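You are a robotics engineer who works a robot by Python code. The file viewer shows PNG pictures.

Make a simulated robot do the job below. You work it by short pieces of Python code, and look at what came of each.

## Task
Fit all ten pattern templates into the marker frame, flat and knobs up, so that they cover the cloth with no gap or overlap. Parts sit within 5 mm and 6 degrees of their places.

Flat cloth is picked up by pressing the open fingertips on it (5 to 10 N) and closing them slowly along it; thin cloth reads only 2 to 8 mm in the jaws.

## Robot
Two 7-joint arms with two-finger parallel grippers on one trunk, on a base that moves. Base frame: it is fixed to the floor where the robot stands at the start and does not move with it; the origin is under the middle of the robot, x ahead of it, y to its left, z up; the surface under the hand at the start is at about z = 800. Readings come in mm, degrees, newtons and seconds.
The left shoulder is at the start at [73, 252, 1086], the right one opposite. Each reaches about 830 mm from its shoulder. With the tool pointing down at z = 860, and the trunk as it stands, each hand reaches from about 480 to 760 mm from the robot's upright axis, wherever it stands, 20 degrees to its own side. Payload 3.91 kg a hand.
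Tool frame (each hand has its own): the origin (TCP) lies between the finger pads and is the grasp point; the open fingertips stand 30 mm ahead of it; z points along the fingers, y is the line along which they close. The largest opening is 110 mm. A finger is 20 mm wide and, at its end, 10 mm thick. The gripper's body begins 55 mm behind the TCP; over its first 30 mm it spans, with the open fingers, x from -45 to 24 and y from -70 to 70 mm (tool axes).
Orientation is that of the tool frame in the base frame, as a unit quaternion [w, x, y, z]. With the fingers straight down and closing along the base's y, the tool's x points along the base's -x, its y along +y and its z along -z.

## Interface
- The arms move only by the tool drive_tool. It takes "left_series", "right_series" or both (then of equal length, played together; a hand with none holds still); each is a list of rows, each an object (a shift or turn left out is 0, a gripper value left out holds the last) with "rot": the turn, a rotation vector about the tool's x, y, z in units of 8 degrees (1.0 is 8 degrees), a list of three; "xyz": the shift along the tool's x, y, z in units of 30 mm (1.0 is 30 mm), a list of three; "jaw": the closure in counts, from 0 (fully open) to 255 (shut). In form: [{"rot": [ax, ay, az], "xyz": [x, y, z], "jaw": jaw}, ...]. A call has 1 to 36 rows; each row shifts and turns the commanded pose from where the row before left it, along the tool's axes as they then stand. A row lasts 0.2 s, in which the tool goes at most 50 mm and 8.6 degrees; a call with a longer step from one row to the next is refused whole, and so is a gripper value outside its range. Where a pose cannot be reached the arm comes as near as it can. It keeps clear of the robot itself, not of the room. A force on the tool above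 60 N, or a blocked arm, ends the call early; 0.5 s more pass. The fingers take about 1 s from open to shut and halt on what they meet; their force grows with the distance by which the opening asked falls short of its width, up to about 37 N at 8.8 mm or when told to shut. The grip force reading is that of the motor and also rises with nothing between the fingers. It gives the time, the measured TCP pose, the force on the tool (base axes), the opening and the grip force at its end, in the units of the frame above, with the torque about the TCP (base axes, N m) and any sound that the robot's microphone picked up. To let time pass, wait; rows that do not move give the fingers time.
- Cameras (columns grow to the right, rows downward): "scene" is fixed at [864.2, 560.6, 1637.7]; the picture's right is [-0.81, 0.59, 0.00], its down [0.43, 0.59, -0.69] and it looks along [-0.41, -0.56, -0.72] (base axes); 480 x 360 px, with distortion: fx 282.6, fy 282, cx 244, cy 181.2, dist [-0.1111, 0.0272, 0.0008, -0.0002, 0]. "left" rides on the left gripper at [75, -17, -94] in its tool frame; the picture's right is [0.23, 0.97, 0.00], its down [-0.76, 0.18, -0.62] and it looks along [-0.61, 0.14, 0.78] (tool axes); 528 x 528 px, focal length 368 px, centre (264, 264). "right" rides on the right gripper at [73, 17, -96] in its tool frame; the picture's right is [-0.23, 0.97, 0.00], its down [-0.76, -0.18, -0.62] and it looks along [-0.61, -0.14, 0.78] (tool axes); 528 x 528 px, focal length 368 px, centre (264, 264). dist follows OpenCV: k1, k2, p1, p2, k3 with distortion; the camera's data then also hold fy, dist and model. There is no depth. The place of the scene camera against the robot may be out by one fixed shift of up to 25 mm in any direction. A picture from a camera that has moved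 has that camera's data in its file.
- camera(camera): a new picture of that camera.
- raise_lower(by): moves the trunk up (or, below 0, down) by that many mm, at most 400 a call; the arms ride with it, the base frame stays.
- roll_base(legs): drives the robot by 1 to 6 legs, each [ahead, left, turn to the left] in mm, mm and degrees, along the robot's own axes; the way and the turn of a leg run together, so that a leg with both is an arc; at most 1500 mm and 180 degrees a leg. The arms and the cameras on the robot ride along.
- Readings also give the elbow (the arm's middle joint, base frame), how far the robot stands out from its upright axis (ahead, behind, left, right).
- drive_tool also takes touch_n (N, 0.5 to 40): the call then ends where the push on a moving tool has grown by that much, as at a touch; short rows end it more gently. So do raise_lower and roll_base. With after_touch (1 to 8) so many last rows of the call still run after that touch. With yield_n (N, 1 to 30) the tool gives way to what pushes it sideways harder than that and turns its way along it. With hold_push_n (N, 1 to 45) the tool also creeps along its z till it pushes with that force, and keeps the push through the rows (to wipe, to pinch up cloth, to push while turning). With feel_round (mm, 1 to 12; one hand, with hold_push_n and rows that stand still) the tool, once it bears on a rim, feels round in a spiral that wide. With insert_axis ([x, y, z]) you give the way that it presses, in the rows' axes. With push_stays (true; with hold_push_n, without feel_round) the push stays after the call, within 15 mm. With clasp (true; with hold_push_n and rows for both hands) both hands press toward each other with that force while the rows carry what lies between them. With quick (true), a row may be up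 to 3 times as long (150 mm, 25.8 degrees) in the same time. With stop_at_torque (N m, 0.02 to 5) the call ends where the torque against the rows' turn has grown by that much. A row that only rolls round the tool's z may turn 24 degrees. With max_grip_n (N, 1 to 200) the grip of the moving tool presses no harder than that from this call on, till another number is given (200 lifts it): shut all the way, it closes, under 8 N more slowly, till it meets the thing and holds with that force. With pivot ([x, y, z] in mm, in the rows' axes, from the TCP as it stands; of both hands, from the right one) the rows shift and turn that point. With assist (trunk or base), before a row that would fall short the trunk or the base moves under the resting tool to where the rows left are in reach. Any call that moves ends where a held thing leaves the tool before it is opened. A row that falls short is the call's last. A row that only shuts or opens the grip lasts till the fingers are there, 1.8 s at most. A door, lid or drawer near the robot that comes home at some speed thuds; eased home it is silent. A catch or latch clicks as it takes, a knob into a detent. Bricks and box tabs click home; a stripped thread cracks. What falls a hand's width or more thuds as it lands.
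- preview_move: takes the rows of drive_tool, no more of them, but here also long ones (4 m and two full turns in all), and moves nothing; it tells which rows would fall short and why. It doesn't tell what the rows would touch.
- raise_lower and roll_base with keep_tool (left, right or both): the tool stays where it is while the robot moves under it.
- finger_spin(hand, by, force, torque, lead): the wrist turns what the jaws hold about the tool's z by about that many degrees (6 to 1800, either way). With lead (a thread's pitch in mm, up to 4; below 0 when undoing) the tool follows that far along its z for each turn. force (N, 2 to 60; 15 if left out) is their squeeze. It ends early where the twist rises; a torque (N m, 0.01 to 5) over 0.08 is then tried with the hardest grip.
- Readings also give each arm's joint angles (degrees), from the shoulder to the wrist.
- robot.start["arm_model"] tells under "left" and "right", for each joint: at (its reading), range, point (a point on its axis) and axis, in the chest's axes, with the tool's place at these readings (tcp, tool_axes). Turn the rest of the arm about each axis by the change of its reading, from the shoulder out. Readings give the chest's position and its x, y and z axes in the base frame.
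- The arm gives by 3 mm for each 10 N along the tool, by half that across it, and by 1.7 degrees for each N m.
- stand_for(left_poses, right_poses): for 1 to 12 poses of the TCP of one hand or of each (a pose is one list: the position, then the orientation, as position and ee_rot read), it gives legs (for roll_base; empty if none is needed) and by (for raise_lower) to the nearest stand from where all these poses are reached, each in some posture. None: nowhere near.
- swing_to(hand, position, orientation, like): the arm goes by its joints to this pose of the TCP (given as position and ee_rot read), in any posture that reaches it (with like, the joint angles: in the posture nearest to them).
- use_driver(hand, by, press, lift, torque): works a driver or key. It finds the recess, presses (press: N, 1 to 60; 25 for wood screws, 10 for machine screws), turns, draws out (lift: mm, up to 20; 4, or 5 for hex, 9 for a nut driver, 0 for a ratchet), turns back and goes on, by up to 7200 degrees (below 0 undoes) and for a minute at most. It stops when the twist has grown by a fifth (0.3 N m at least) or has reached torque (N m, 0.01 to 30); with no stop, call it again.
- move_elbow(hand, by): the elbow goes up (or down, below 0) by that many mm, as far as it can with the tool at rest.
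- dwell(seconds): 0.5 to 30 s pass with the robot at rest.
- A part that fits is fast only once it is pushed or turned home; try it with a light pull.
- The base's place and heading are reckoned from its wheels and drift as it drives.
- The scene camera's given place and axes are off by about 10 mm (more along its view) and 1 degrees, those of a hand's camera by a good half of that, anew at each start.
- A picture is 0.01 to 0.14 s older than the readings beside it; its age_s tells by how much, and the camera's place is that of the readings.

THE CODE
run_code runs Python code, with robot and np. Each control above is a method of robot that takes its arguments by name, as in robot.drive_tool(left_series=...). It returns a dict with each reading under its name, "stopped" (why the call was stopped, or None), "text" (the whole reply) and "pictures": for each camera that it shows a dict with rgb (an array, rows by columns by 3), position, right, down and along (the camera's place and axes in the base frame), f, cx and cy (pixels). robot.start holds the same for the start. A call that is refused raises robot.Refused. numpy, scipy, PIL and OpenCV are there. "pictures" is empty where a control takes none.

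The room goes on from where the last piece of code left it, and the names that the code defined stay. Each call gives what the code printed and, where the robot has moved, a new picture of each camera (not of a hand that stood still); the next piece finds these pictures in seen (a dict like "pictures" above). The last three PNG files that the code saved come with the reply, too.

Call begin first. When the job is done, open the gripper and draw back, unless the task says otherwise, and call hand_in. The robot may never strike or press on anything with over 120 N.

Request:
begin()

```text
The code runs in /workdir/runs/start0.
t: 0.0
left_position: [428.2, -58.7, 1052.9]
left_ee_rot: [0.0, -0.001, 1.0, 0.0]
left_wrist_force: [0.0, -0.7, -0.4]
left_ft_torque: [0.01, 0.02, 0.0]
left_finger_gap: 109.8
left_grasp_force: 0.1
left_joint angles: [132.9, 2.6, -76.7, 89.5, -77.6, 103.7, -90.1]
left_elbow: [399.1, 241.4, 1162.9]
right_position: [356.2, -393.8, 1044.8]
right_ee_rot: [0.001, -0.001, 1.0, 0.0]
right_wrist_force: [0.6, -0.5, 0.3]
right_ft_torque: [0.0, 0.0, 0.01]
right_finger_gap: 109.8
right_grasp_force: 0.0
right_joint angles: [32.0, 109.9, 16.5, 124.8, 116.3, -92.4, 38.1]
right_elbow: [101.6, -561.4, 1208.7]
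trunk travel left (down, up): [-350.0, 164.0]
robot x, y, heading: [-3.1, 0.2, -0.2]
stands out: [485.0, 306.0, 314.0, 641.0]
chest position: [55.7, -0.6, 1096.0]
chest axes: [[0.8595, 0.0, -0.5112], [0.0, 1.0, 0.0], [0.5112, 0.0, 0.8595]]
at 0 s; pictures: scene, right, left
```

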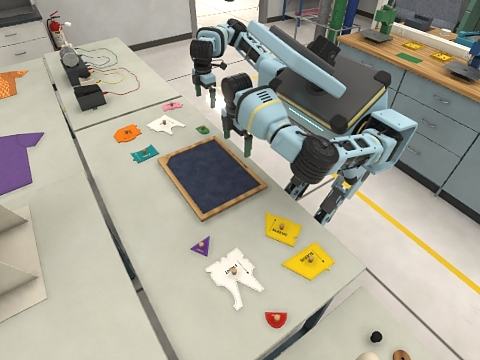

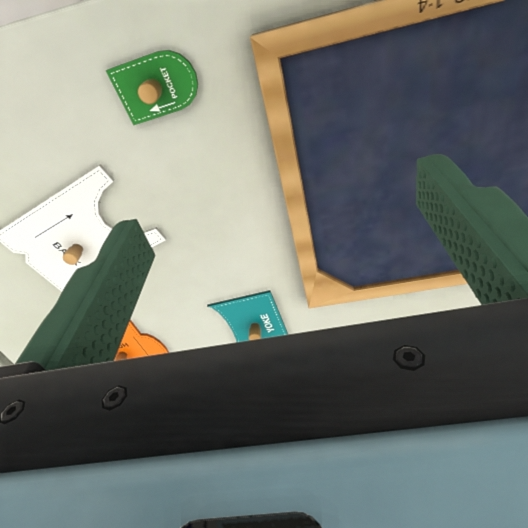

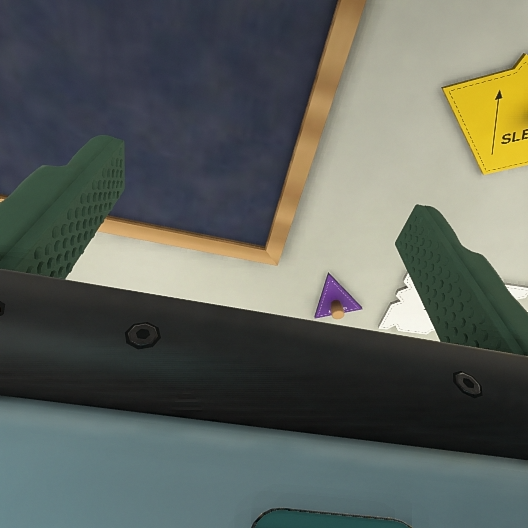

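```python
import cv2, json, os
from PIL import Image
print(robot.start.keys())
for k,v in robot.start['pictures'].items():
    print(k,{a:(b if a!='rgb' else b.shape) for a,b in v.items()})
print(robot.start['arm_model'])
im=robot.start['pictures']['scene']['rgb']
Image.fromarray(im).resize((1440,1080),Image.LANCZOS).save('scene_big.png')
print(os.getcwd())
```

```text
dict_keys(['stopped', 'text', 't', 'left_position', 'left_ee_rot', 'left_wrist_force', 'left_ft_torque', 'left_finger_gap', 'left_grasp_force', 'left_joint angles', 'left_elbow', 'right_position', 'right_ee_rot', 'right_wrist_force', 'right_ft_torque', 'right_finger_gap', 'right_grasp_force', 'right_joint angles', 'right_elbow', 'trunk travel left (down, up)', 'robot x, y, heading', 'stands out', 'chest position', 'chest axes', 'pictures', 'arm_model'])
scene {'position': array([ 864.2,  560.6, 1637.7]), 'right': array([-0.8094,  0.5873,  0.    ]), 'down': array([ 0.4253,  0.5862, -0.6895]), 'along': array([-0.405 , -0.5581, -0.7243]), 'f': 282.6, 'cx': 244.0, 'cy': 181.2, 'fy': 282.0, 'dist': array([-0.1111,  0.0272,  0.0008, -0.0002,  0.    ]), 'model': 'radial', 'age_s': 0.084, 'rgb': (360, 480, 3)}
right {'position': array([ 284. , -378.6, 1140.2]), 'right': array([0.2276, 0.9737, 0.0018]), 'down': array([ 0.7603, -0.1789,  0.6245]), 'along': array([ 0.6084, -0.1408, -0.781 ]), 'f': 368.5, 'cx': 264.0, 'cy': 264.0, 'age_s': 0.049, 'rgb': (528, 528, 3)}
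left {'position': array([ 352.8,  -77.4, 1145.5]), 'right': array([-2.279e-01,  9.737e-01, -7.000e-04]), 'down': array([0.7617, 0.1788, 0.6228]), 'along': array([ 0.6065,  0.1414, -0.7824]), 'f': 368.5, 'cx': 264.0, 'cy': 264.0, 'age_s': 0.031, 'rgb': (528, 528, 3)}
{'left': {'at': [132.9, 2.56, -76.69, 89.46, -77.63, 103.65, -90.09], 'range': [[-66.0, 170.0], [-23.0, 147.0], [-147.0, 147.0], [2.0, 144.0], [-164.0, 164.0], [-115.0, 115.0], [-172.0, 172.0]], 'point': [[20.0, 182.0, 0.0], [20.0, 252.0, 0.0], [93.1, 256.5, 67.9], [259.8, 237.7, 232.3], [270.2, 143.8, 272.7], [245.5, -59.2, 315.5], [273.6, -59.2, 268.2]], 'axis': [[0.0, -1.0, 0.0], [-0.6808, 0.0, 0.7325], [-0.7318, -0.0446, -0.6801], [0.67, -0.23, -0.7059], [0.1181, 0.9717, -0.2045], [0.8594, 0.0032, 0.5112], [-0.5112, 0.0001, 0.8595]], 'slides': [False, False, False, False, False, False, False], 'tcp': [342.6, -59.3, 152.2], 'tool_axes': [[-0.8595, -0.0016, -0.5112], [-0.0013, 1.0, -0.001], [0.5112, -0.0001, -0.8595]]}, 'right': {'at': [32.03, 109.85, 16.5, 124.81, 116.32, -92.42, 38.05], 'range': [[-66.0, 170.0], [-23.0, 147.0], [-147.0, 147.0], [2.0, 144.0], [-164.0, 164.0], [-115.0, 115.0], [-172.0, 172.0]], 'point': [[20.0, -182.0, 0.0], [20.0, -252.0, 0.0], [2.0, -345.9, 28.7], [-19.8, -562.1, 117.9], [51.5, -523.1, 180.7], [188.1, -394.3, 272.4], [216.3, -394.3, 225.2]], 'axis': [[0.0, -1.0, 0.0], [-0.8477, 0.0, -0.5304], [-0.1801, -0.9406, 0.2879], [-0.7191, 0.3256, 0.6139], [0.6539, 0.6162, 0.4391], [0.5297, -0.7872, 0.3158], [0.5121, 0.0, -0.8589]], 'slides': [False, False, False, False, False, False, False], 'tcp': [285.4, -394.3, 109.2], 'tool_axes': [[-0.8589, -0.0004, -0.5121], [-0.0004, 1.0, -0.0002], [0.5121, 0.0, -0.8589]]}}
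/workdir/runs/start0
at 0 s; pictures: scene_big.png
```

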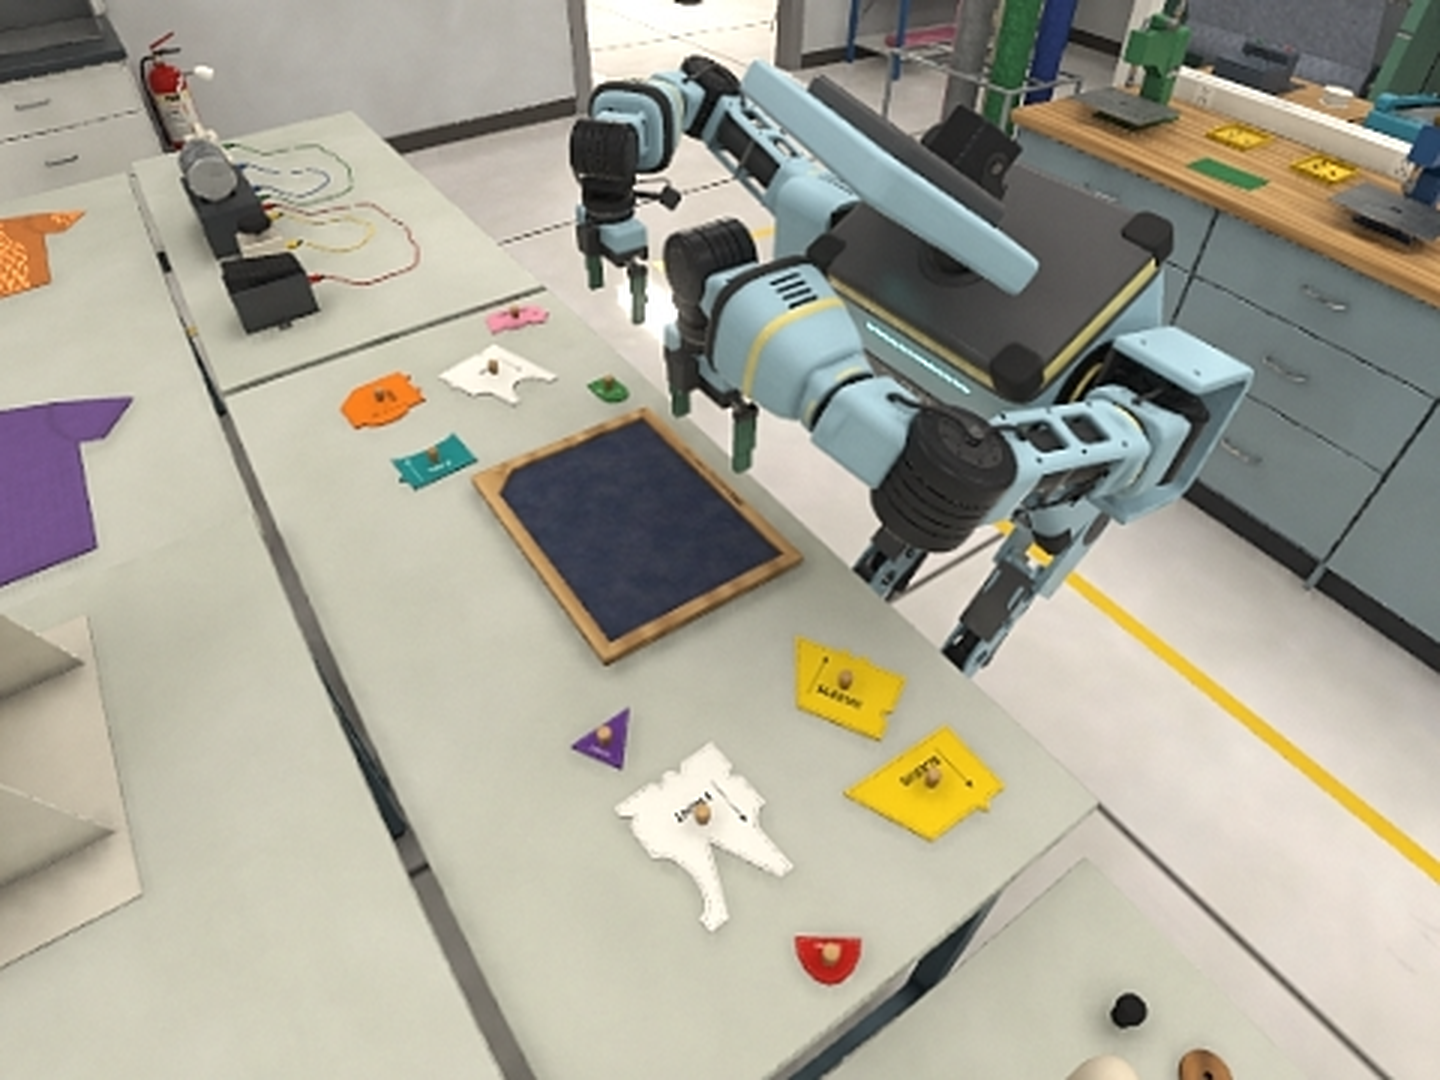

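```python
from scipy.spatial.transform import Rotation as Rot
def q2R(q): return Rot.from_quat([q[1],q[2],q[3],q[0]]).as_matrix()
def R2q(R):
    q=Rot.from_matrix(R).as_quat(); return [q[3],q[0],q[1],q[2]]
def camR(p):
    R=np.stack([p['right'],p['down'],p['along']],1).astype(float)
    U,S,Vt=np.linalg.svd(R); return U@Vt
def proj(p,P):
    P=np.asarray(P,float)
    X=(P-np.array(p['position']))@camR(p)
    x=X[...,0]/X[...,2]; y=X[...,1]/X[...,2]
    if 'dist' in p and p['dist'] is not None:
        k1,k2,p1,p2,k3=p['dist']; r2=x*x+y*y
        s=1+k1*r2+k2*r2*r2+k3*r2**3
        x,y=x*s+2*p1*x*y+p2*(r2+2*x*x), y*s+p1*(r2+2*y*y)+2*p2*x*y
    u=p['f']*x+p['cx']; v=p.get('fy',p['f'])*y+p['cy']
    u=np.where(X[...,2]>0,u,-1e4)
    return np.stack([u,v],-1)
def ortho(p,x0,x1,y0,y1,z,s=1.0,interp=cv2.INTER_CUBIC):
    # picture: up = +x, right = -y ; s px per mm
    xs=x1-(np.arange(int((x1-x0)*s))+.5)/s; ys=y1-(np.arange(int((y1-y0)*s))+.5)/s
    X,Y=np.meshgrid(xs,ys,indexing='ij')
    uv=proj(p,np.stack([X,Y,np.full_like(X,z)],-1)).astype(np.float32)
    return cv2.remap(p['rgb'],uv[...,0],uv[...,1],interp)
def grid(img,x0,x1,y0,y1,s,step=50):
    img=img.copy()
    for x in range(int(np.ceil(x0/step)*step),int(x1)+1,step):
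        r=int((x1-x)*s); cv2.line(img,(0,r),(12,r),(255,0,0),1); cv2.putText(img,str(x),(14,r+4),0,0.4,(255,0,0),1)
        for y in range(int(np.ceil(y0/step)*step),int(y1)+1,step):
            c=int((y1-y)*s); cv2.drawMarker(img,(c,r),(255,0,0),cv2.MARKER_CROSS,5,1)
    for y in range(int(np.ceil(y0/step)*step),int(y1)+1,step):
        c=int((y1-y)*s); cv2.putText(img,str(y),(c-14,12),0,0.4,(255,0,0),1)
    return img
def save(img,n): Image.fromarray(img).save(n)
sc0=robot.start['pictures']['scene']
B=(200,850,-800,550)
save(grid(ortho(sc0,*B,800,1.1),*B,1.1),'o.png')
```

```text
at 0 s; pictures: o.png
```

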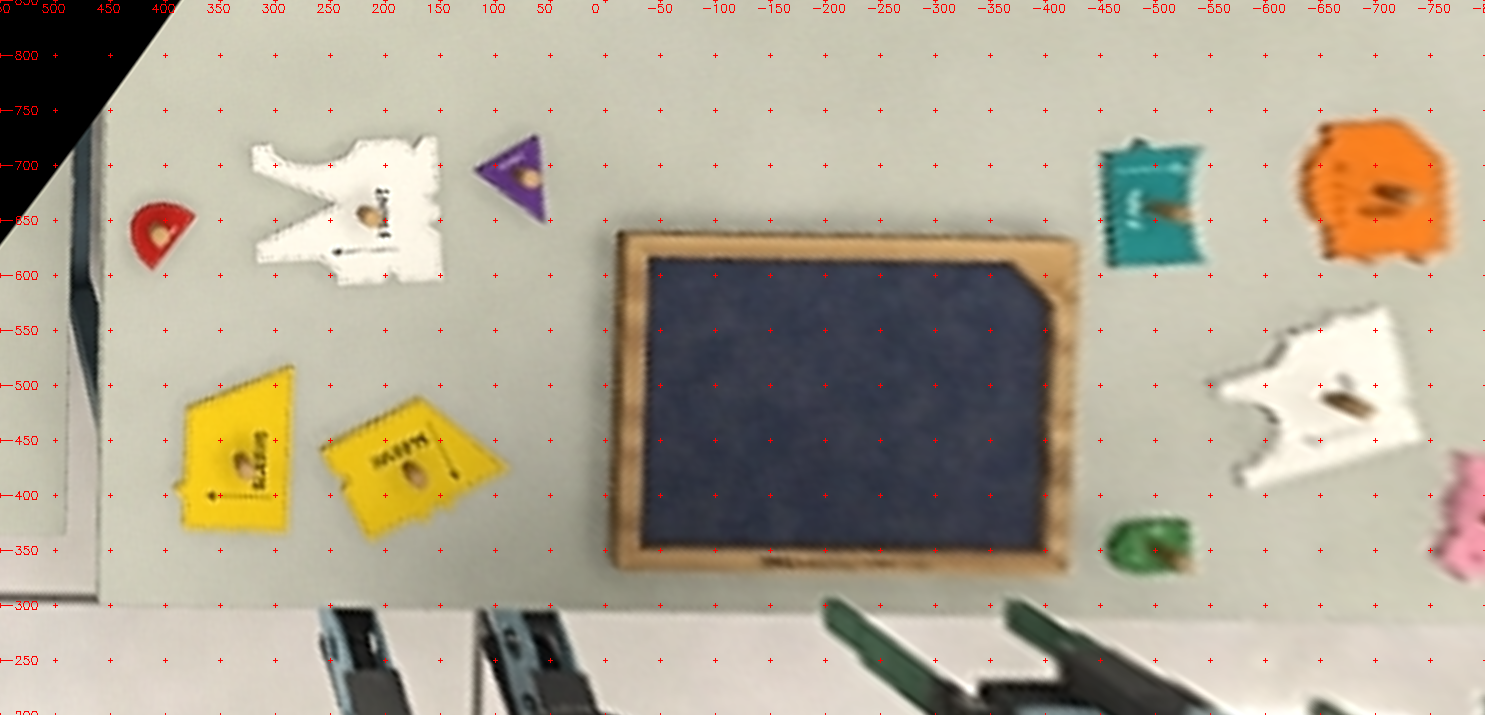

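```python
import time, pickle
ST=dict(robot.start)
def upd(r):
    for k,v in r.items():
        if k not in ('pictures',): ST[k]=v
    return r
def pose(h): return np.array(ST[h+'_position'],float), q2R(ST[h+'_ee_rot'])
R0=np.array([[-1,0,0],[0,1,0],[0,0,-1.]])
def Rz(a): return Rot.from_euler('z',a,degrees=True).as_matrix()
def Rdown(yaw=0,tilt=0):
    # tilt>0: the camera looks more straight down (fingers lean back toward the camera side)
    return Rz(yaw)@Rot.from_euler('y',tilt,degrees=True).as_matrix()@R0
def yaw_of(R): 
    y=R[:,1]; return np.degrees(np.arctan2(-y[0],y[1]))
def mkrows(p0,Ra,p1,Rb,step=35,rstep=7,n=None,jaw=None):
    rv=Rot.from_matrix(Ra.T@Rb).as_rotvec()
    if n is None: n=max(1,int(np.ceil(max(np.linalg.norm(p1-p0)/step,np.degrees(np.linalg.norm(rv))/rstep))))
    rows=[];Rp=Ra
    for i in range(n):
        d=Rp.T@((p1-p0)/n)/30
        row={'xyz':[float(a) for a in d],'rot':[float(a) for a in np.degrees(rv)/n/8]}
        if jaw is not None: row['jaw']=jaw
        rows.append(row)
        Rp=Ra@Rot.from_rotvec(rv*(i+1)/n).as_matrix()
    return rows
def prev(h,p1,Rb):
    p0,Ra=pose(h)
    rows=mkrows(p0,Ra,np.array(p1,float),Rb,step=45,rstep=8)
    if len(rows)>36: rows=mkrows(p0,Ra,np.array(p1,float),Rb,n=36)
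    return robot.preview_move(**{h+'_series':rows})
for h,p in [('left',(450,150,980)),('left',(560,300,980)),('left',(330,250,950)),('left',(430,330,840)),('left',(430,170,840)),('left',(690,80,840)),('left',(400,-100,840)),('right',(350,-500,840)),('right',(380,-780,840)),('right',(680,-700,840)),('right',(400,-200,840))]:
    print(h,p,prev(h,p,Rdown())['text'])
```

```text
left (450, 150, 980) every row is in reach
left (560, 300, 980) every row is in reach
left (330, 250, 950) every row is in reach
left (430, 330, 840) every row is in reach
left (430, 170, 840) every row is in reach
left (690, 80, 840) every row is in reach
left (400, -100, 840) every row is in reach
right (350, -500, 840) every row is in reach
right (380, -780, 840) every row is in reach
right (680, -700, 840) right hand would fall short: row 9, 10, 11 (row 9: the arm is stretched; short by 36.0 mm and 0.0 degrees; no clear posture reaches the last pose from here; it does with the base 141.0 mm ahead and -141.0 to the left; with assist the robot looks for a place from which the rows are in reach)
right (400, -200, 840) every row is in reach
at 0 s; pictures: scene
```

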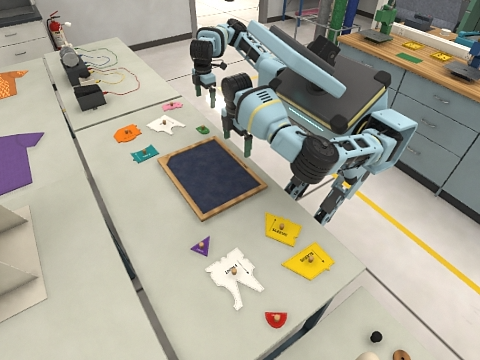

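```python
PICS=[]
def snap(h,tag=''):
    r=upd(robot.camera(camera=h)); p=dict(r['pictures'][h])
    p['hand']=h; p['tag']=tag
    if h!='scene':
        p['tp'],p['tR']=pose(h)
    p['base']=ST.get('robot x, y, heading'); p['id']=len(PICS)
    PICS.append(p); return p
def move(h,p1,Rb=None,step=35,rstep=7,jaw=None,check=True,**kw):
    p0,Ra=pose(h); p1=np.array(p1,float)
    if Rb is None: Rb=Ra
    rows=mkrows(p0,Ra,p1,Rb,step,rstep,jaw=jaw)
    if check:
        t=robot.preview_move(**{h+'_series':rows[:36]})['text']
        if 'every row is in reach' not in t:
            raise RuntimeError('PREVIEW: '+t)
    for i in range(0,len(rows),36):
        r=upd(robot.drive_tool(**{h+'_series':rows[i:i+36]},**kw))
        if r['stopped']:
            print('STOPPED',r['stopped']); break
    p,R=pose(h)
    e=np.degrees(Rot.from_matrix(R.T@Rb).magnitude())
    if np.linalg.norm(p-p1)>2.5 or e>1: print('  off target',h,np.round(p-p1,1),round(e,2))
    return r
r=move('left',(400,180,1020),Rdown(0,15))
print(r['text'])
p=snap('left'); print({a:(b if a!='rgb' else b.shape) for a,b in p.items()})
r=move('right',(380,-560,1020),Rdown(0,15))
p=snap('right')
print(robot.camera(camera='left')['text'])
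```

```text
t: 2.0
left_position: [398.9, 180.2, 1021.2]
left_ee_rot: [-0.13, -0.001, 0.992, 0.001]
left_wrist_force: [-0.3, -1.2, -0.1]
left_ft_torque: [-0.01, 0.0, 0.0]
left_finger_gap: 109.8
left_grasp_force: 0.1
left_joint angles: [133.1, 43.3, -84.0, 113.9, -61.2, 103.7, -104.7]
left_elbow: [326.2, 458.3, 1145.7]
right_position: [356.2, -394.2, 1044.4]
right_ee_rot: [0.0, -0.001, 1.0, 0.0]
right_wrist_force: [0.6, 0.0, 1.2]
right_ft_torque: [-0.02, 0.02, -0.01]
right_finger_gap: 109.8
right_grasp_force: 0.1
right_joint angles: [32.0, 109.8, 16.5, 124.8, 116.3, -92.4, 38.1]
right_elbow: [101.6, -561.4, 1208.7]
left joints allow a turn about the tool's z of: [70.0, -290.0]
trunk travel left (down, up): [-350.0, 164.0]
robot x, y, heading: [-3.1, 0.1, -0.2]
stands out: [502.0, 306.0, 524.0, 641.0]
chest position: [55.8, -1.0, 1096.2]
chest axes: [[0.8596, 0.0001, -0.511], [0.0, 1.0, 0.0003], [0.511, -0.0003, 0.8596]]
{'position': array([ 351.5,  162.5, 1129.5]), 'right': array([-0.2198,  0.9736,  0.0616]), 'down': array([0.8965, 0.1768, 0.4064]), 'along': array([ 0.3848,  0.1445, -0.9117]), 'f': 368.5, 'cx': 264.0, 'cy': 264.0, 'age_s': 0.023, 'rgb': (528, 528, 3), 'hand': 'left', 'tag': '', 'tp': array([ 398.9,  180.2, 1021.2]), 'tR': array([[-0.96623062, -0.00172234, -0.25767309],
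       [-0.00224183,  0.999996  ,  0.00172234],
       [ 0.25766909,  0.00224183, -0.96623062]]), 'base': [-3.1, 0.1, -0.2], 'id': 0}
taken
at 3 s; pictures: scene, right, left
```

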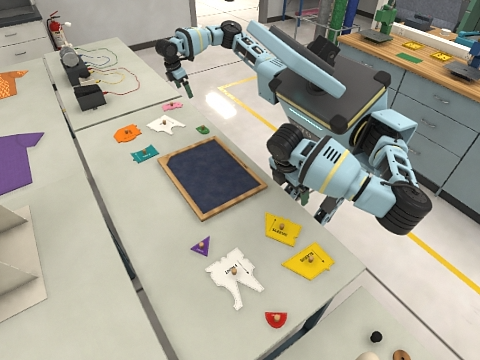

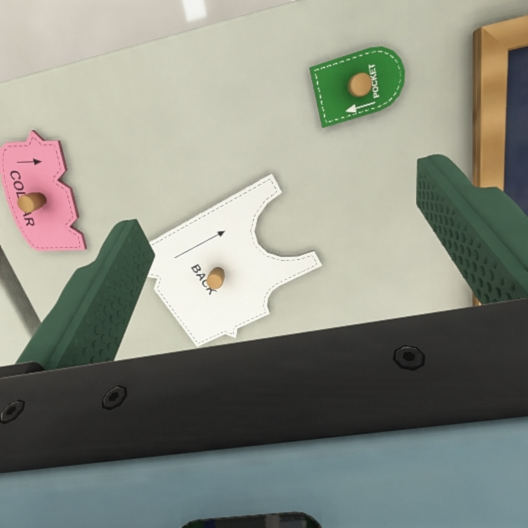

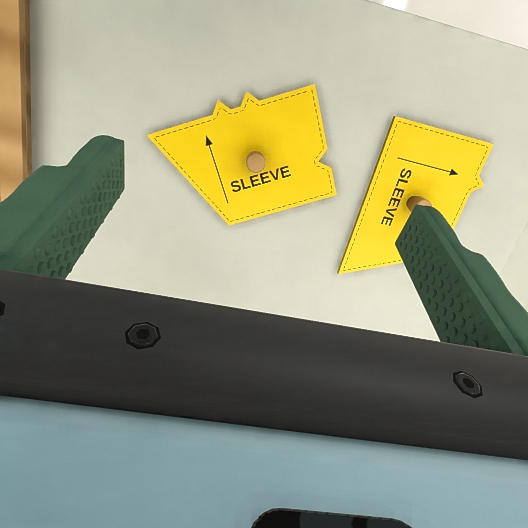

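```python
CAM={}
for p in PICS[:2]:
    CAM[p['hand']]=(p['tR'].T@(p['position']-p['tp']), p['tR'].T@camR(p))
print(CAM)
def lookpose(h,T,dist=260,yaw=0,tilt=20,uv=(268,150)):
    t,Rc=CAM[h]; R=Rdown(yaw,tilt)
    d=np.array([(uv[0]-264)/368.5,(uv[1]-264)/368.5,1]); d/=np.linalg.norm(d)
    c=np.array(T,float)-R@Rc@d*dist
    return c-R@t,R
def look(h,T,tag='',**kw):
    p,R=lookpose(h,T,**kw)
    assert p[2]>880
    move(h,p,R); robot.dwell(seconds=0.5)
    return snap(h,tag)
def sheet(ps,n,cols=3):
    ims=[cv2.putText(p['rgb'].copy(),f"{p['id']} {p['tag']}",(5,515),0,0.7,(255,255,0),2) for p in ps]
    while len(ims)%cols: ims.append(np.zeros_like(ims[0]))
    save(np.vstack([np.hstack(ims[i:i+cols]) for i in range(0,len(ims),cols)]),n)
n0=len(PICS)
for tag,T,d in [('slvA',(425,175,800),270),('slvB',(435,335,800),270),('red',(635,400,800),240),('front',(655,235,800),290),('purple',(690,85,800),240)]:
    try: look('left',T,tag,dist=d)
    except Exception as e: print(tag,e)
sheet(PICS[n0:],'s.png')
```

```text
{'left': (array([ 73.74457454, -17.37549987, -92.45955727]), array([[ 0.22609449, -0.76186664, -0.60699301],
       [ 0.9741047 ,  0.1760978 ,  0.14180833],
       [-0.0011489 , -0.62333682,  0.78195261]])), 'right': (array([ 72.35104856,  15.83268419, -94.88583606]), array([[-0.22784327, -0.76114893, -0.60723945],
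       [ 0.97369062, -0.18050438, -0.13908539],
       [-0.00374468, -0.62295302,  0.78225028]]))}
  off target left [ 1.4 -1.6 -2.4] 0.23
red PREVIEW: left hand would fall short: row 6, 7 (row 6: joint 6, 7 at its end (1 is at the shoulder); short by 20.0 mm and 0.0 degrees; no clear posture reaches the last pose from here; it does with the base 100.0 mm ahead and 0.0 to the left; it does with the tool turned by [20.0, -21.0, -7.0] degrees about the base axes; with assist the robot looks for a place from which the rows are in reach)
front PREVIEW: left hand would fall short: row 6, 7 (row 6: joint 6, 7 at its end (1 is at the shoulder); short by 10.0 mm and 0.0 degrees; no clear posture reaches the last pose from here; it does with the base 100.0 mm ahead and 0.0 to the left; it does with the tool turned by [0.0, -30.0, 0.0] degrees about the base axes; with assist the robot looks for a place from which the rows are in reach)
purple PREVIEW: left hand would fall short: row 8, 9, 10, 11 (row 8: the arm is stretched; short by 15.0 mm and 0.0 degrees; no clear posture reaches the last pose from here; it does with the base 200.0 mm ahead and 0.0 to the left; with assist the robot looks for a place from which the rows are in reach)
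at 7 s; pictures: scene, left, s.png
```

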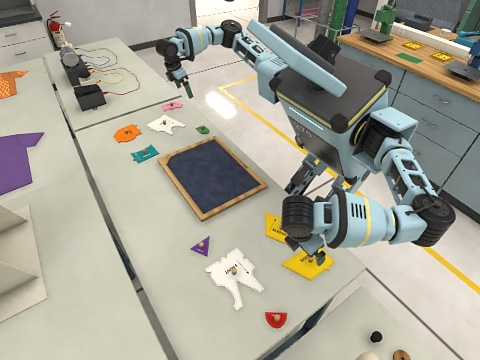

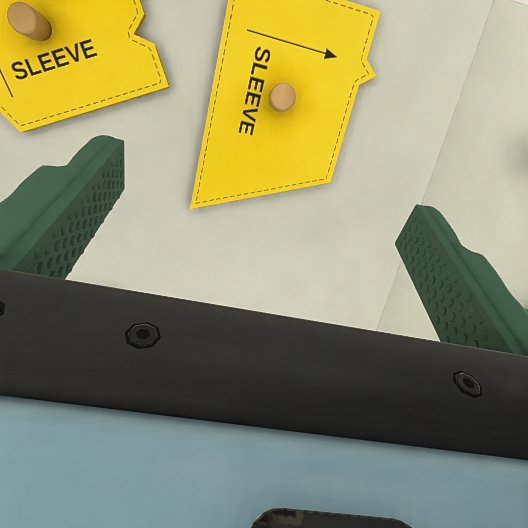

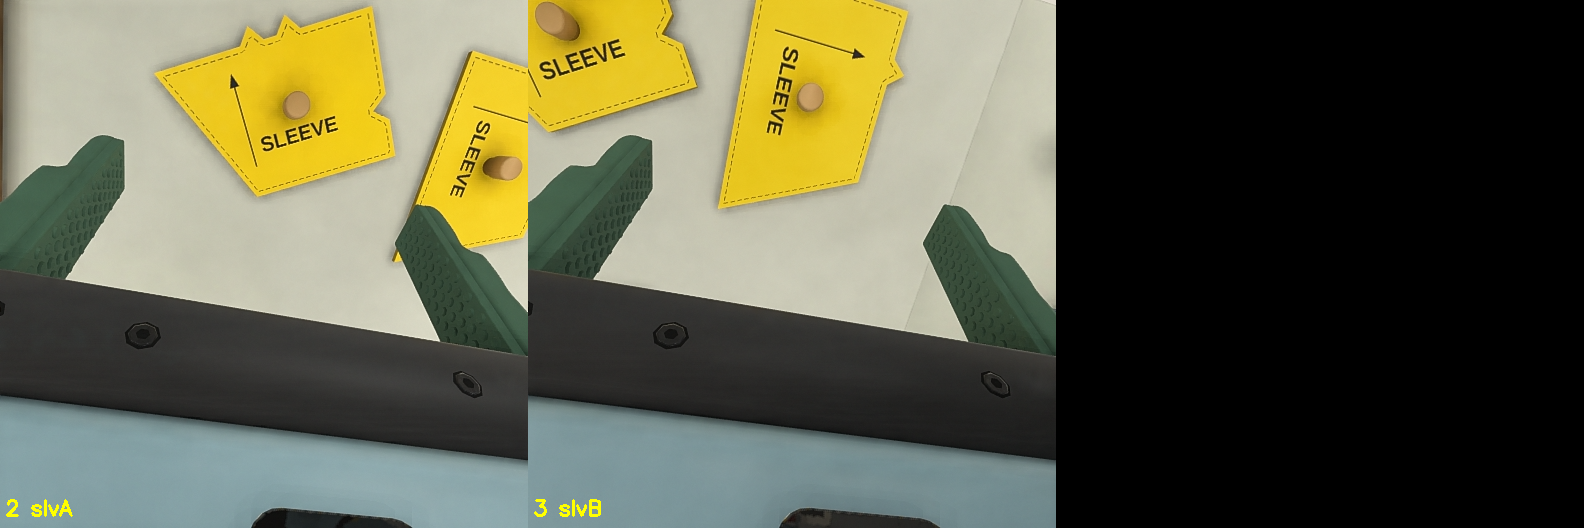

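```python
def trylook(h,T,tag,opts):
    for kw in opts:
        try: return look(h,T,tag,**kw)
        except RuntimeError as e: print(tag,kw,str(e)[:130])
n0=len(PICS)
for tag,T,d in [('slvB',(415,325,800),290),('red',(620,395,800),240),('front',(640,235,800),300),('purple',(675,85,800),240)]:
    trylook('left',T,tag,[dict(dist=d,tilt=t,yaw=y) for t,y in [(10,0),(5,10),(0,0),(-5,0)]])
sheet(PICS[n0:],'s.png',2)
for p in PICS: print(p['id'],p['hand'],np.round(p['tR'].T@(p['position']-p['tp']),1), np.round(np.degrees(Rot.from_matrix(CAM[p['hand']][1].T@p['tR'].T@camR(p)).as_rotvec()),2),p['base'])
```

```text
off target left [-0.6  1.3  2.1] 0.35
purple {'dist': 240, 'tilt': 10, 'yaw': 0} PREVIEW: left hand would fall short: row 4, 5 (row 4: the arm is stretched; short by 24.0 mm and 0.0 degrees; no clear posture rea
0 left [ 73.7 -17.4 -92.5] [-0. -0. -0.] [-3.1, 0.1, -0.2]
1 right [ 72.4  15.8 -94.9] [-0. -0. -0.] [-3.1, 0.2, -0.2]
2 left [ 75.6 -15.2 -94.9] [-0.19 -0.04 -0.02] [-3.1, 0.2, -0.2]
3 left [ 76.7 -15.1 -93.7] [ 0.08  0.04 -0.13] [-3.1, 0.2, -0.2]
4 left [ 74.6 -17.1 -92.8] [ 0.19 -0.02 -0.15] [-3.1, 0.2, -0.2]
5 left [ 76.5 -17.6 -95.3] [-0.23  0.09 -0.07] [-3.1, 0.2, -0.2]
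6 left [ 74.9 -17.  -92.9] [-0.01 -0.08 -0.  ] [-3.1, 0.2, -0.2]
7 left [ 75.7 -19.1 -93.5] [ 0.13  0.27 -0.51] [-3.1, 0.2, -0.2]
at 15 s; pictures: scene, left, s.png
```

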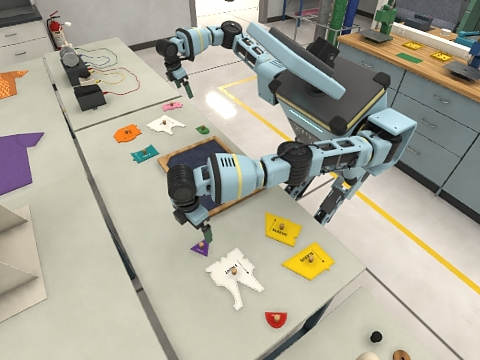

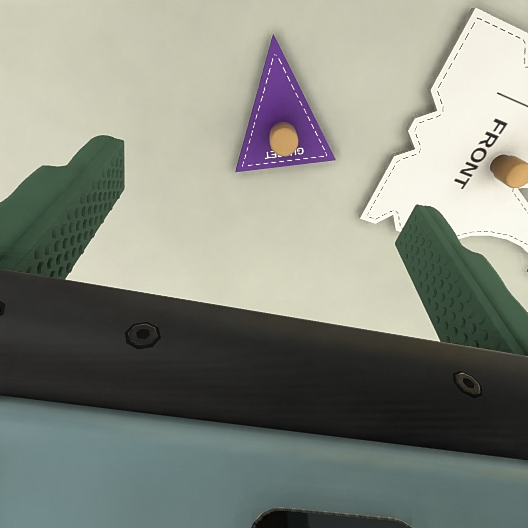

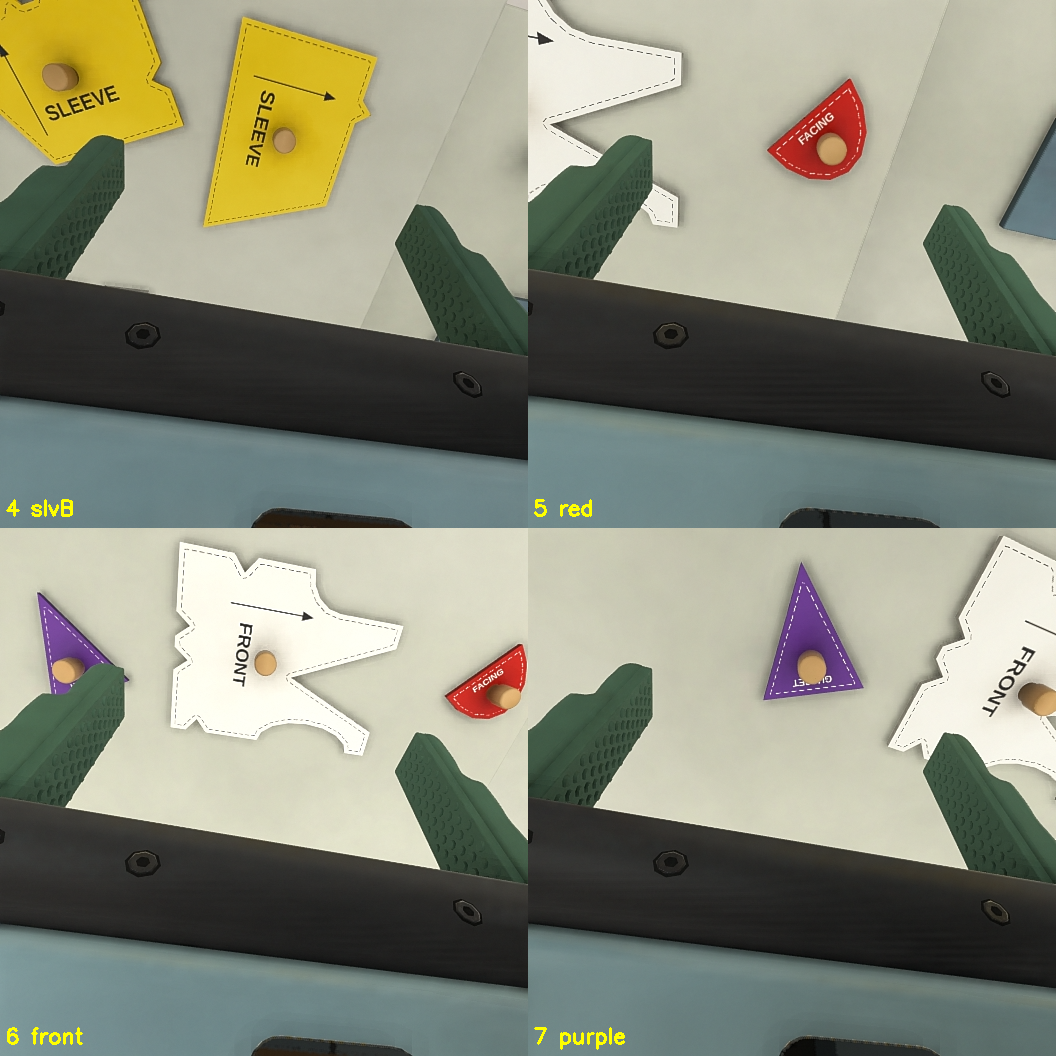

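```python
n0=len(PICS)
move('left',(470,200,1000),Rdown(0,0))
for tag,T,d in [('pocket',(335,-480,800),240),('back',(470,-635,800),310),('collar',(365,-775,800),260),('orange',(655,-680,800),290),('yoke',(645,-485,800),270)]:
    trylook('right',T,tag,[dict(dist=d,tilt=t,yaw=y) for t,y in [(15,0),(10,-10),(5,-15),(0,-20),(-10,-25),(-20,-25)]])
sheet(PICS[n0:],'s.png',3)
```

```text
off target right [ 2.  -2.2 -2.3] 0.54
orange {'dist': 290, 'tilt': 15, 'yaw': 0} PREVIEW: right hand would fall short: row 2, 3, 4, 5, 6, 7, 8, 9 (row 2: the arm is stretched; short by 31.0 mm and 0.0 degrees; n
orange {'dist': 290, 'tilt': 10, 'yaw': -10} PREVIEW: right hand would fall short: row 2, 3, 4, 5, 6, 7, 8, 9 (row 2: the arm is stretched; short by 22.0 mm and 1.0 degrees; n
orange {'dist': 290, 'tilt': 5, 'yaw': -15} PREVIEW: right hand would fall short: row 2, 3, 4, 5, 6, 7, 8 (row 2: the arm is stretched; short by 20.0 mm and 1.0 degrees; no c
orange {'dist': 290, 'tilt': 0, 'yaw': -20} PREVIEW: right hand would fall short: row 3, 4, 5, 6, 7, 8 (row 3: the arm is stretched; short by 26.0 mm and 2.0 degrees; no clea
yoke {'dist': 270, 'tilt': 15, 'yaw': 0} PREVIEW: right hand would fall short: row 3, 4, 5, 6 (row 3: joint 2 at its end (1 is at the shoulder); short by 19.0 mm and 4.0 d
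yoke {'dist': 270, 'tilt': 10, 'yaw': -10} PREVIEW: right hand would fall short: row 4, 5 (row 4: joint 2 at its end (1 is at the shoulder); short by 21.0 mm and 3.0 degrees
at 28 s; pictures: scene, right, left, s.png
```

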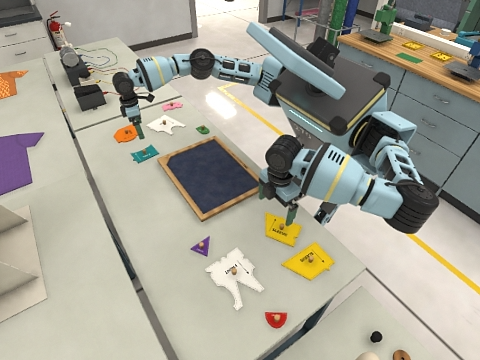

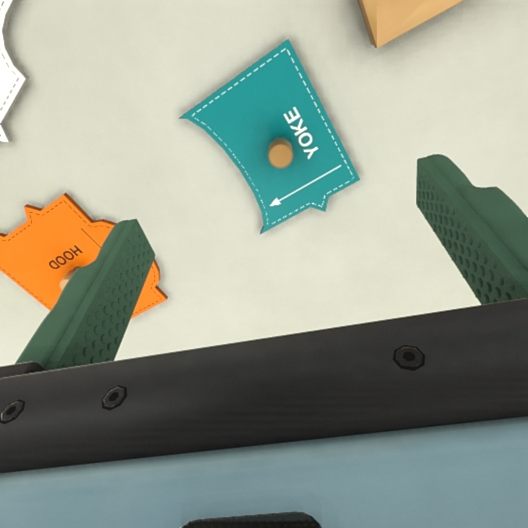

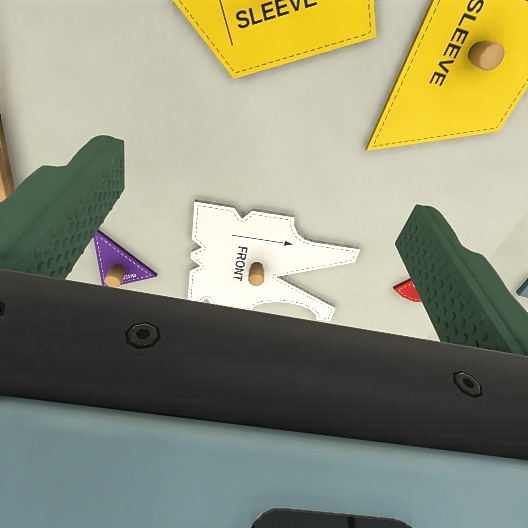

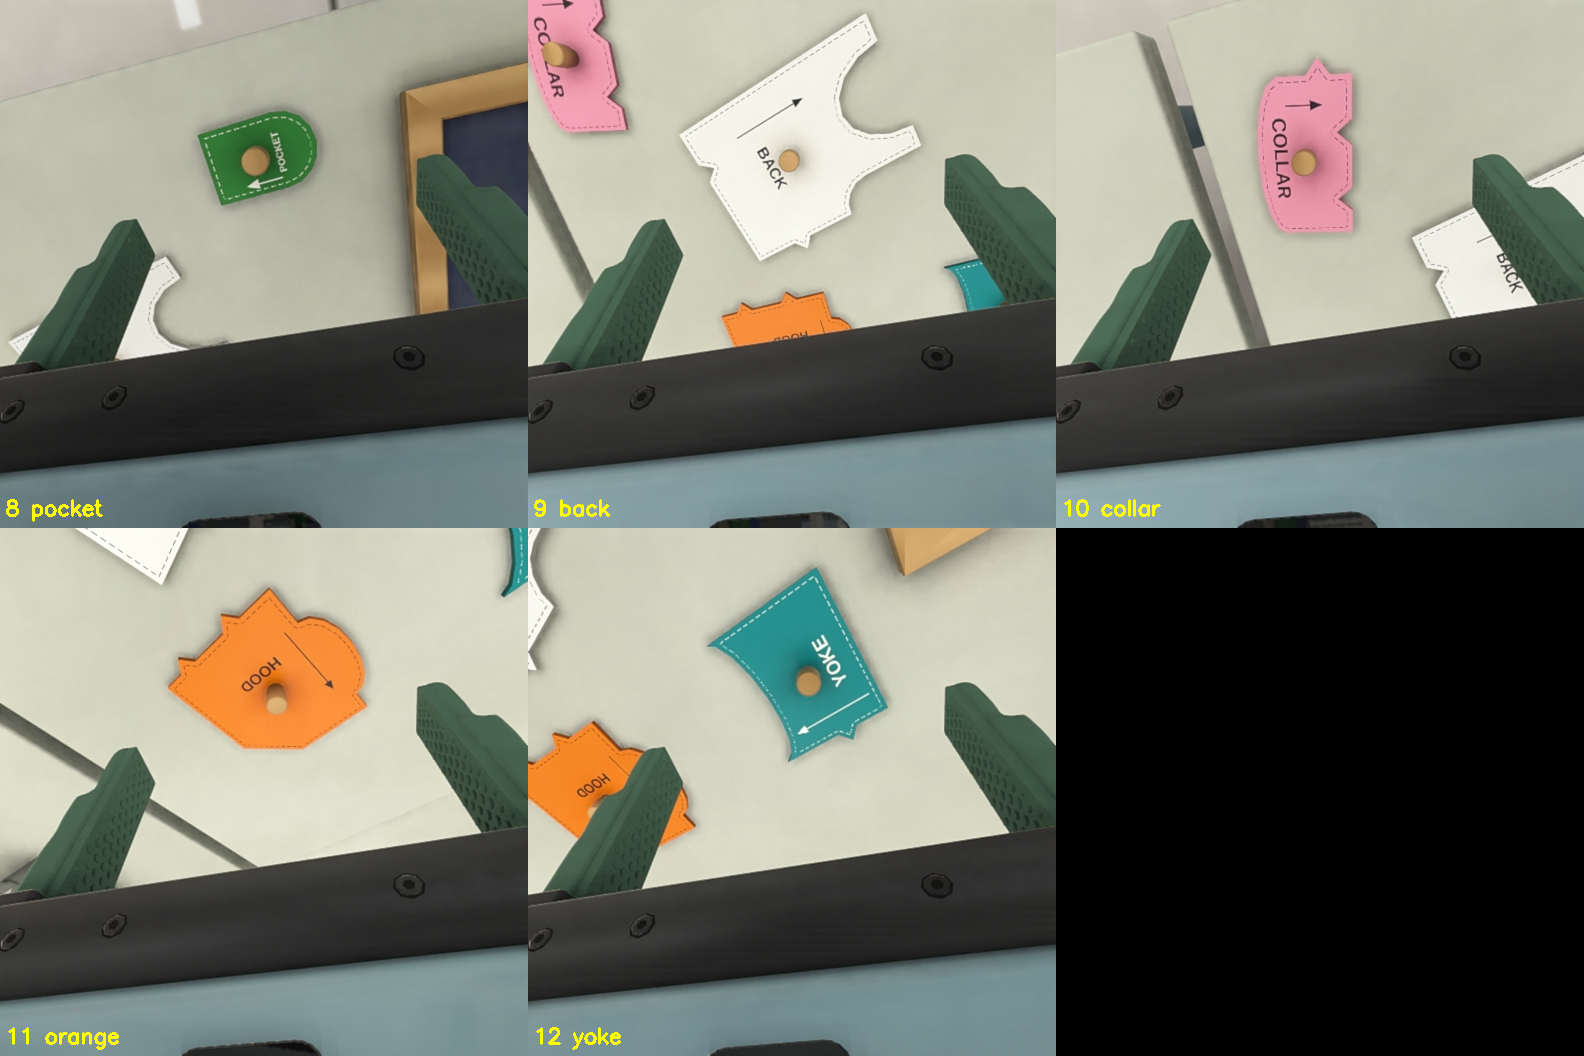

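```python
n0=len(PICS)
for yaw,tilt,d,uv in [(-45,10,300,(268,150)),(0,0,230,(268,150)),(45,15,300,(268,170)),(90,5,280,(268,170)),(135,10,300,(268,170)),(180,0,260,(268,170)),(180,25,330,(268,200)),(90,-10,320,(268,120)),(20,30,360,(240,220))]:
    trylook('left',(408,170,800),f'A y{yaw} t{tilt}',[dict(dist=d,tilt=tilt,yaw=yaw,uv=uv)])
sheet(PICS[n0:],'s.png',3)
```

```text
off target left [-0.4 -3.  -0.4] 0.48
  off target left [-2.   2.4 -0.8] 0.32
  off target left [4.  1.6 0.4] 0.42
  off target left [-3.2 -0.3  0.5] 0.13
at 51 s; pictures: scene, left, s.png
```

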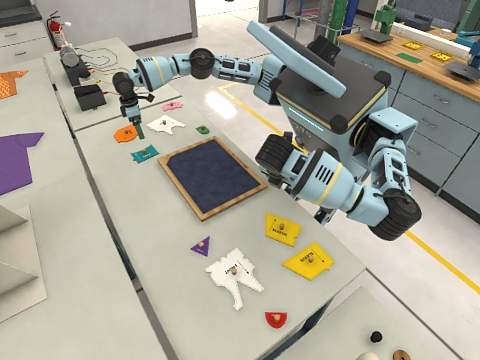

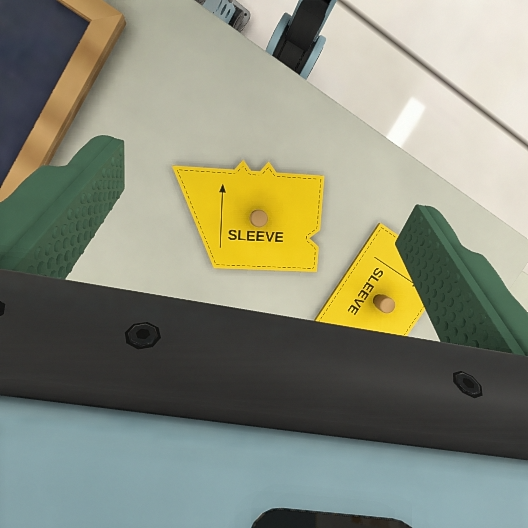

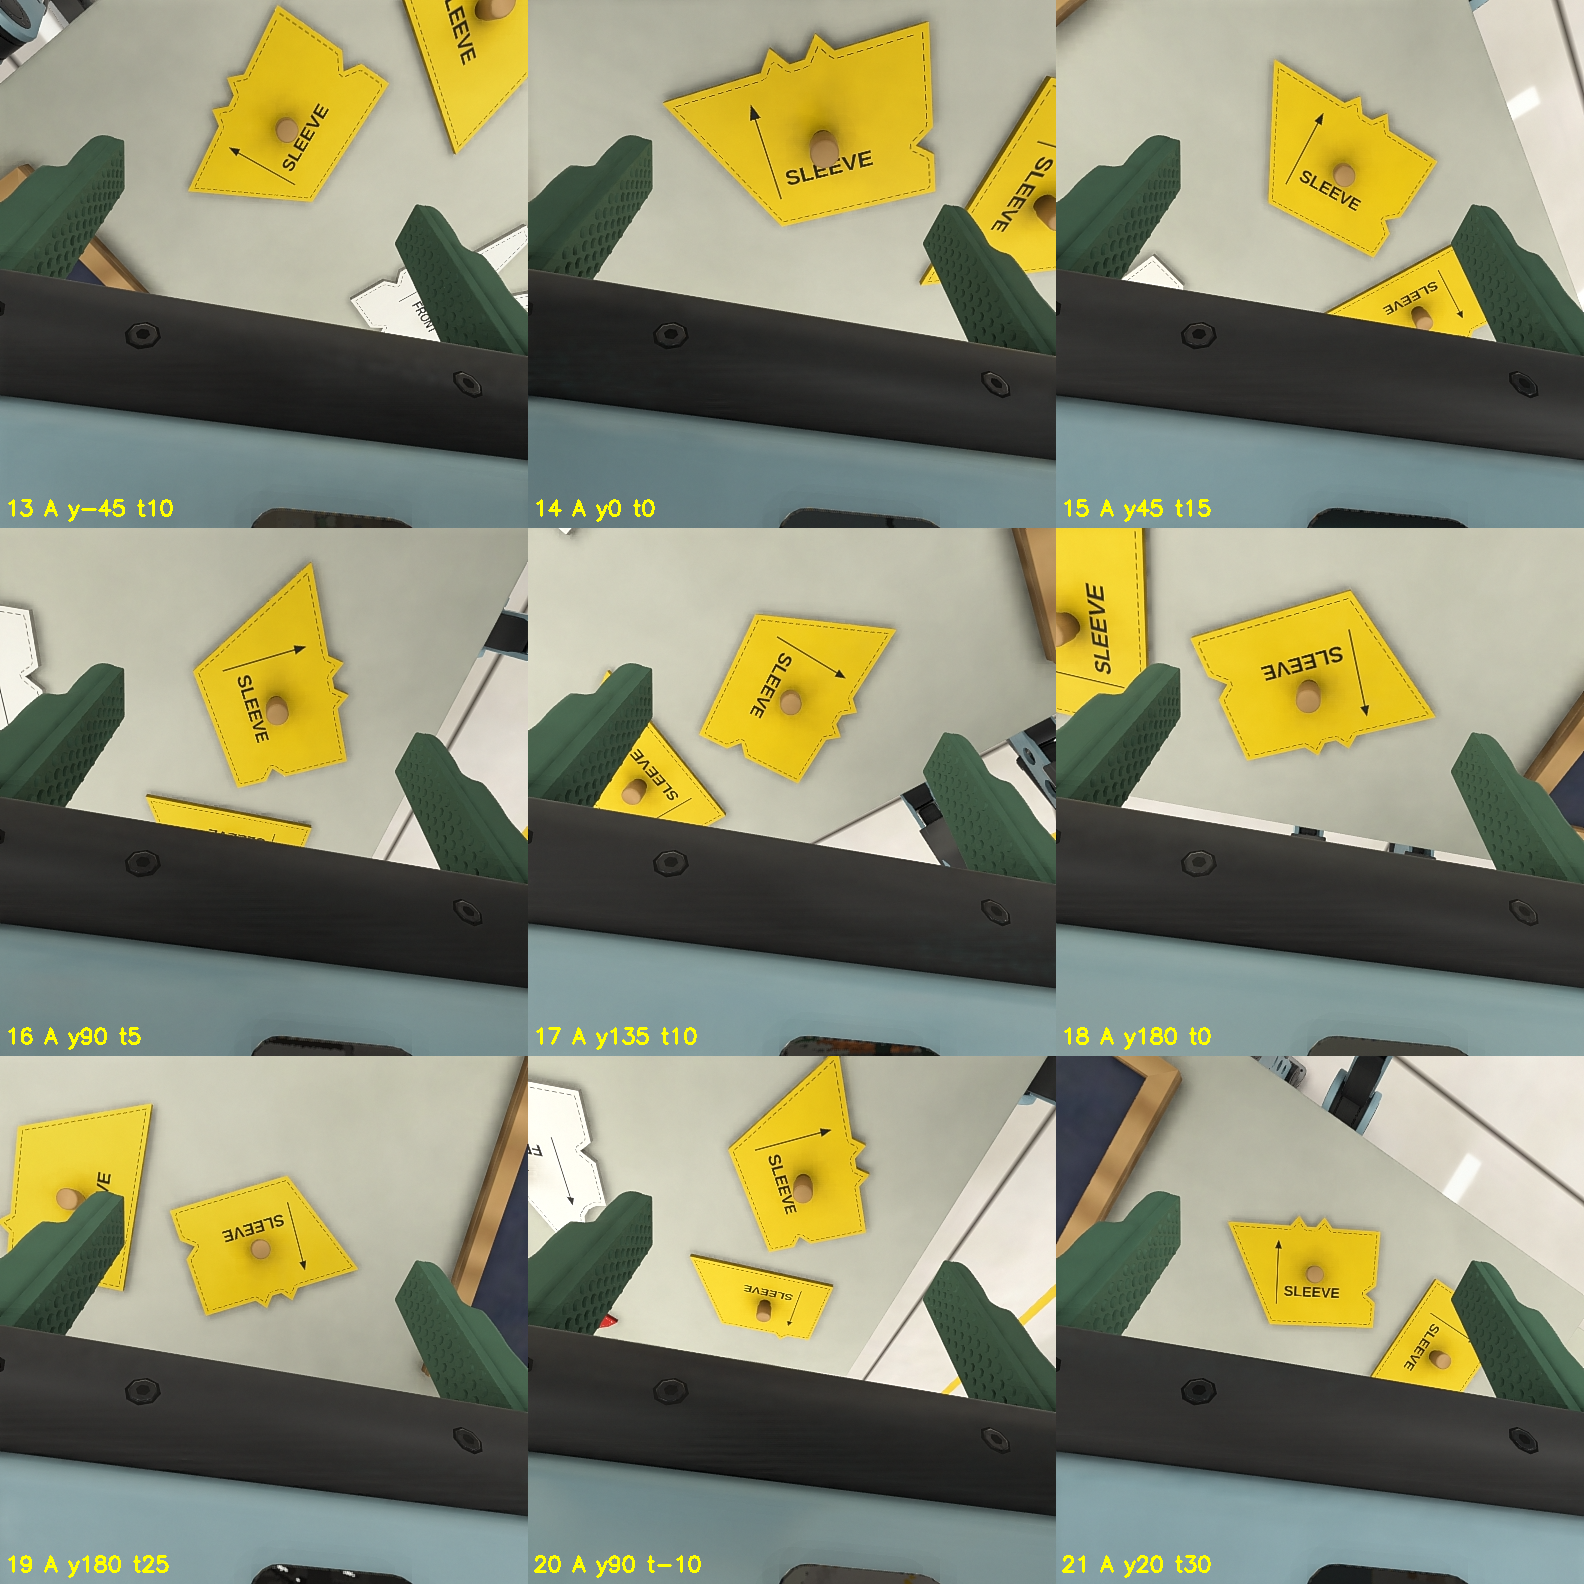

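```python
move('left',(430,220,1020),Rdown(0,0))
n0=len(PICS)
for yaw,tilt,d,uv in [(0,0,270,(268,170)),(45,10,300,(268,170)),(80,5,300,(268,170)),(-40,20,320,(268,170)),(-90,5,290,(268,170)),(-135,10,310,(268,170)),(-180,0,290,(268,170)),(-170,20,330,(268,200)),(-90,-10,320,(268,140)),(-20,30,360,(260,220))]:
    trylook('right',(470,-640,800),f'B y{yaw} t{tilt}',[dict(dist=d,tilt=tilt,yaw=yaw,uv=uv)])
sheet(PICS[n0:],'s.png',3)
print(robot.dwell(seconds=0.5)['text'])
```

```text
off target right [ 0.2 -1.1 -2.8] 0.48
B y-20 t30 {'dist': 360, 'tilt': 30, 'yaw': -20, 'uv': (260, 220)} PREVIEW: right hand would fall short: row 12 (row 12: joint 5, 6 at its end (1 is at the shoulder); short by 5.0 mm and 5.0 degree
t: 76.7
left_position: [429.8, 219.7, 1017.9]
left_ee_rot: [0.001, 0.001, 1.0, 0.0]
left_wrist_force: [0.2, -1.0, 0.3]
left_mean force: [0.06, 0.26, 0.16]
left_ft_torque: [0.04, -0.01, 0.04]
left_finger_gap: 109.8
left_grasp_force: 0.1
left_joint angles: [129.5, 50.5, -79.0, 118.8, -75.9, 102.8, -109.7]
left_elbow: [301.7, 490.4, 1135.2]
right_position: [473.5, -569.3, 997.5]
right_ee_rot: [0.062, 0.704, 0.705, -0.062]
right_wrist_force: [-0.4, 0.6, 0.2]
right_mean force: [-0.09, 0.23, -0.07]
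right_ft_torque: [0.03, -0.03, 0.0]
right_finger_gap: 109.8
right_grasp_force: 0.1
right_joint angles: [3.9, 116.6, 18.8, 88.3, 104.1, -82.5, 98.2]
right_elbow: [169.9, -543.8, 1218.7]
trunk travel left (down, up): [-355.0, 159.0]
robot x, y, heading: [-3.1, 0.2, -0.2]
stands out: [545.0, 305.0, 559.0, 619.0]
chest position: [54.3, -0.7, 1100.8]
chest axes: [[0.8624, 0.0, -0.5063], [0.0, 1.0, 0.0], [0.5063, 0.0, 0.8624]]
at 77 s; pictures: scene, right, left, s.png
```

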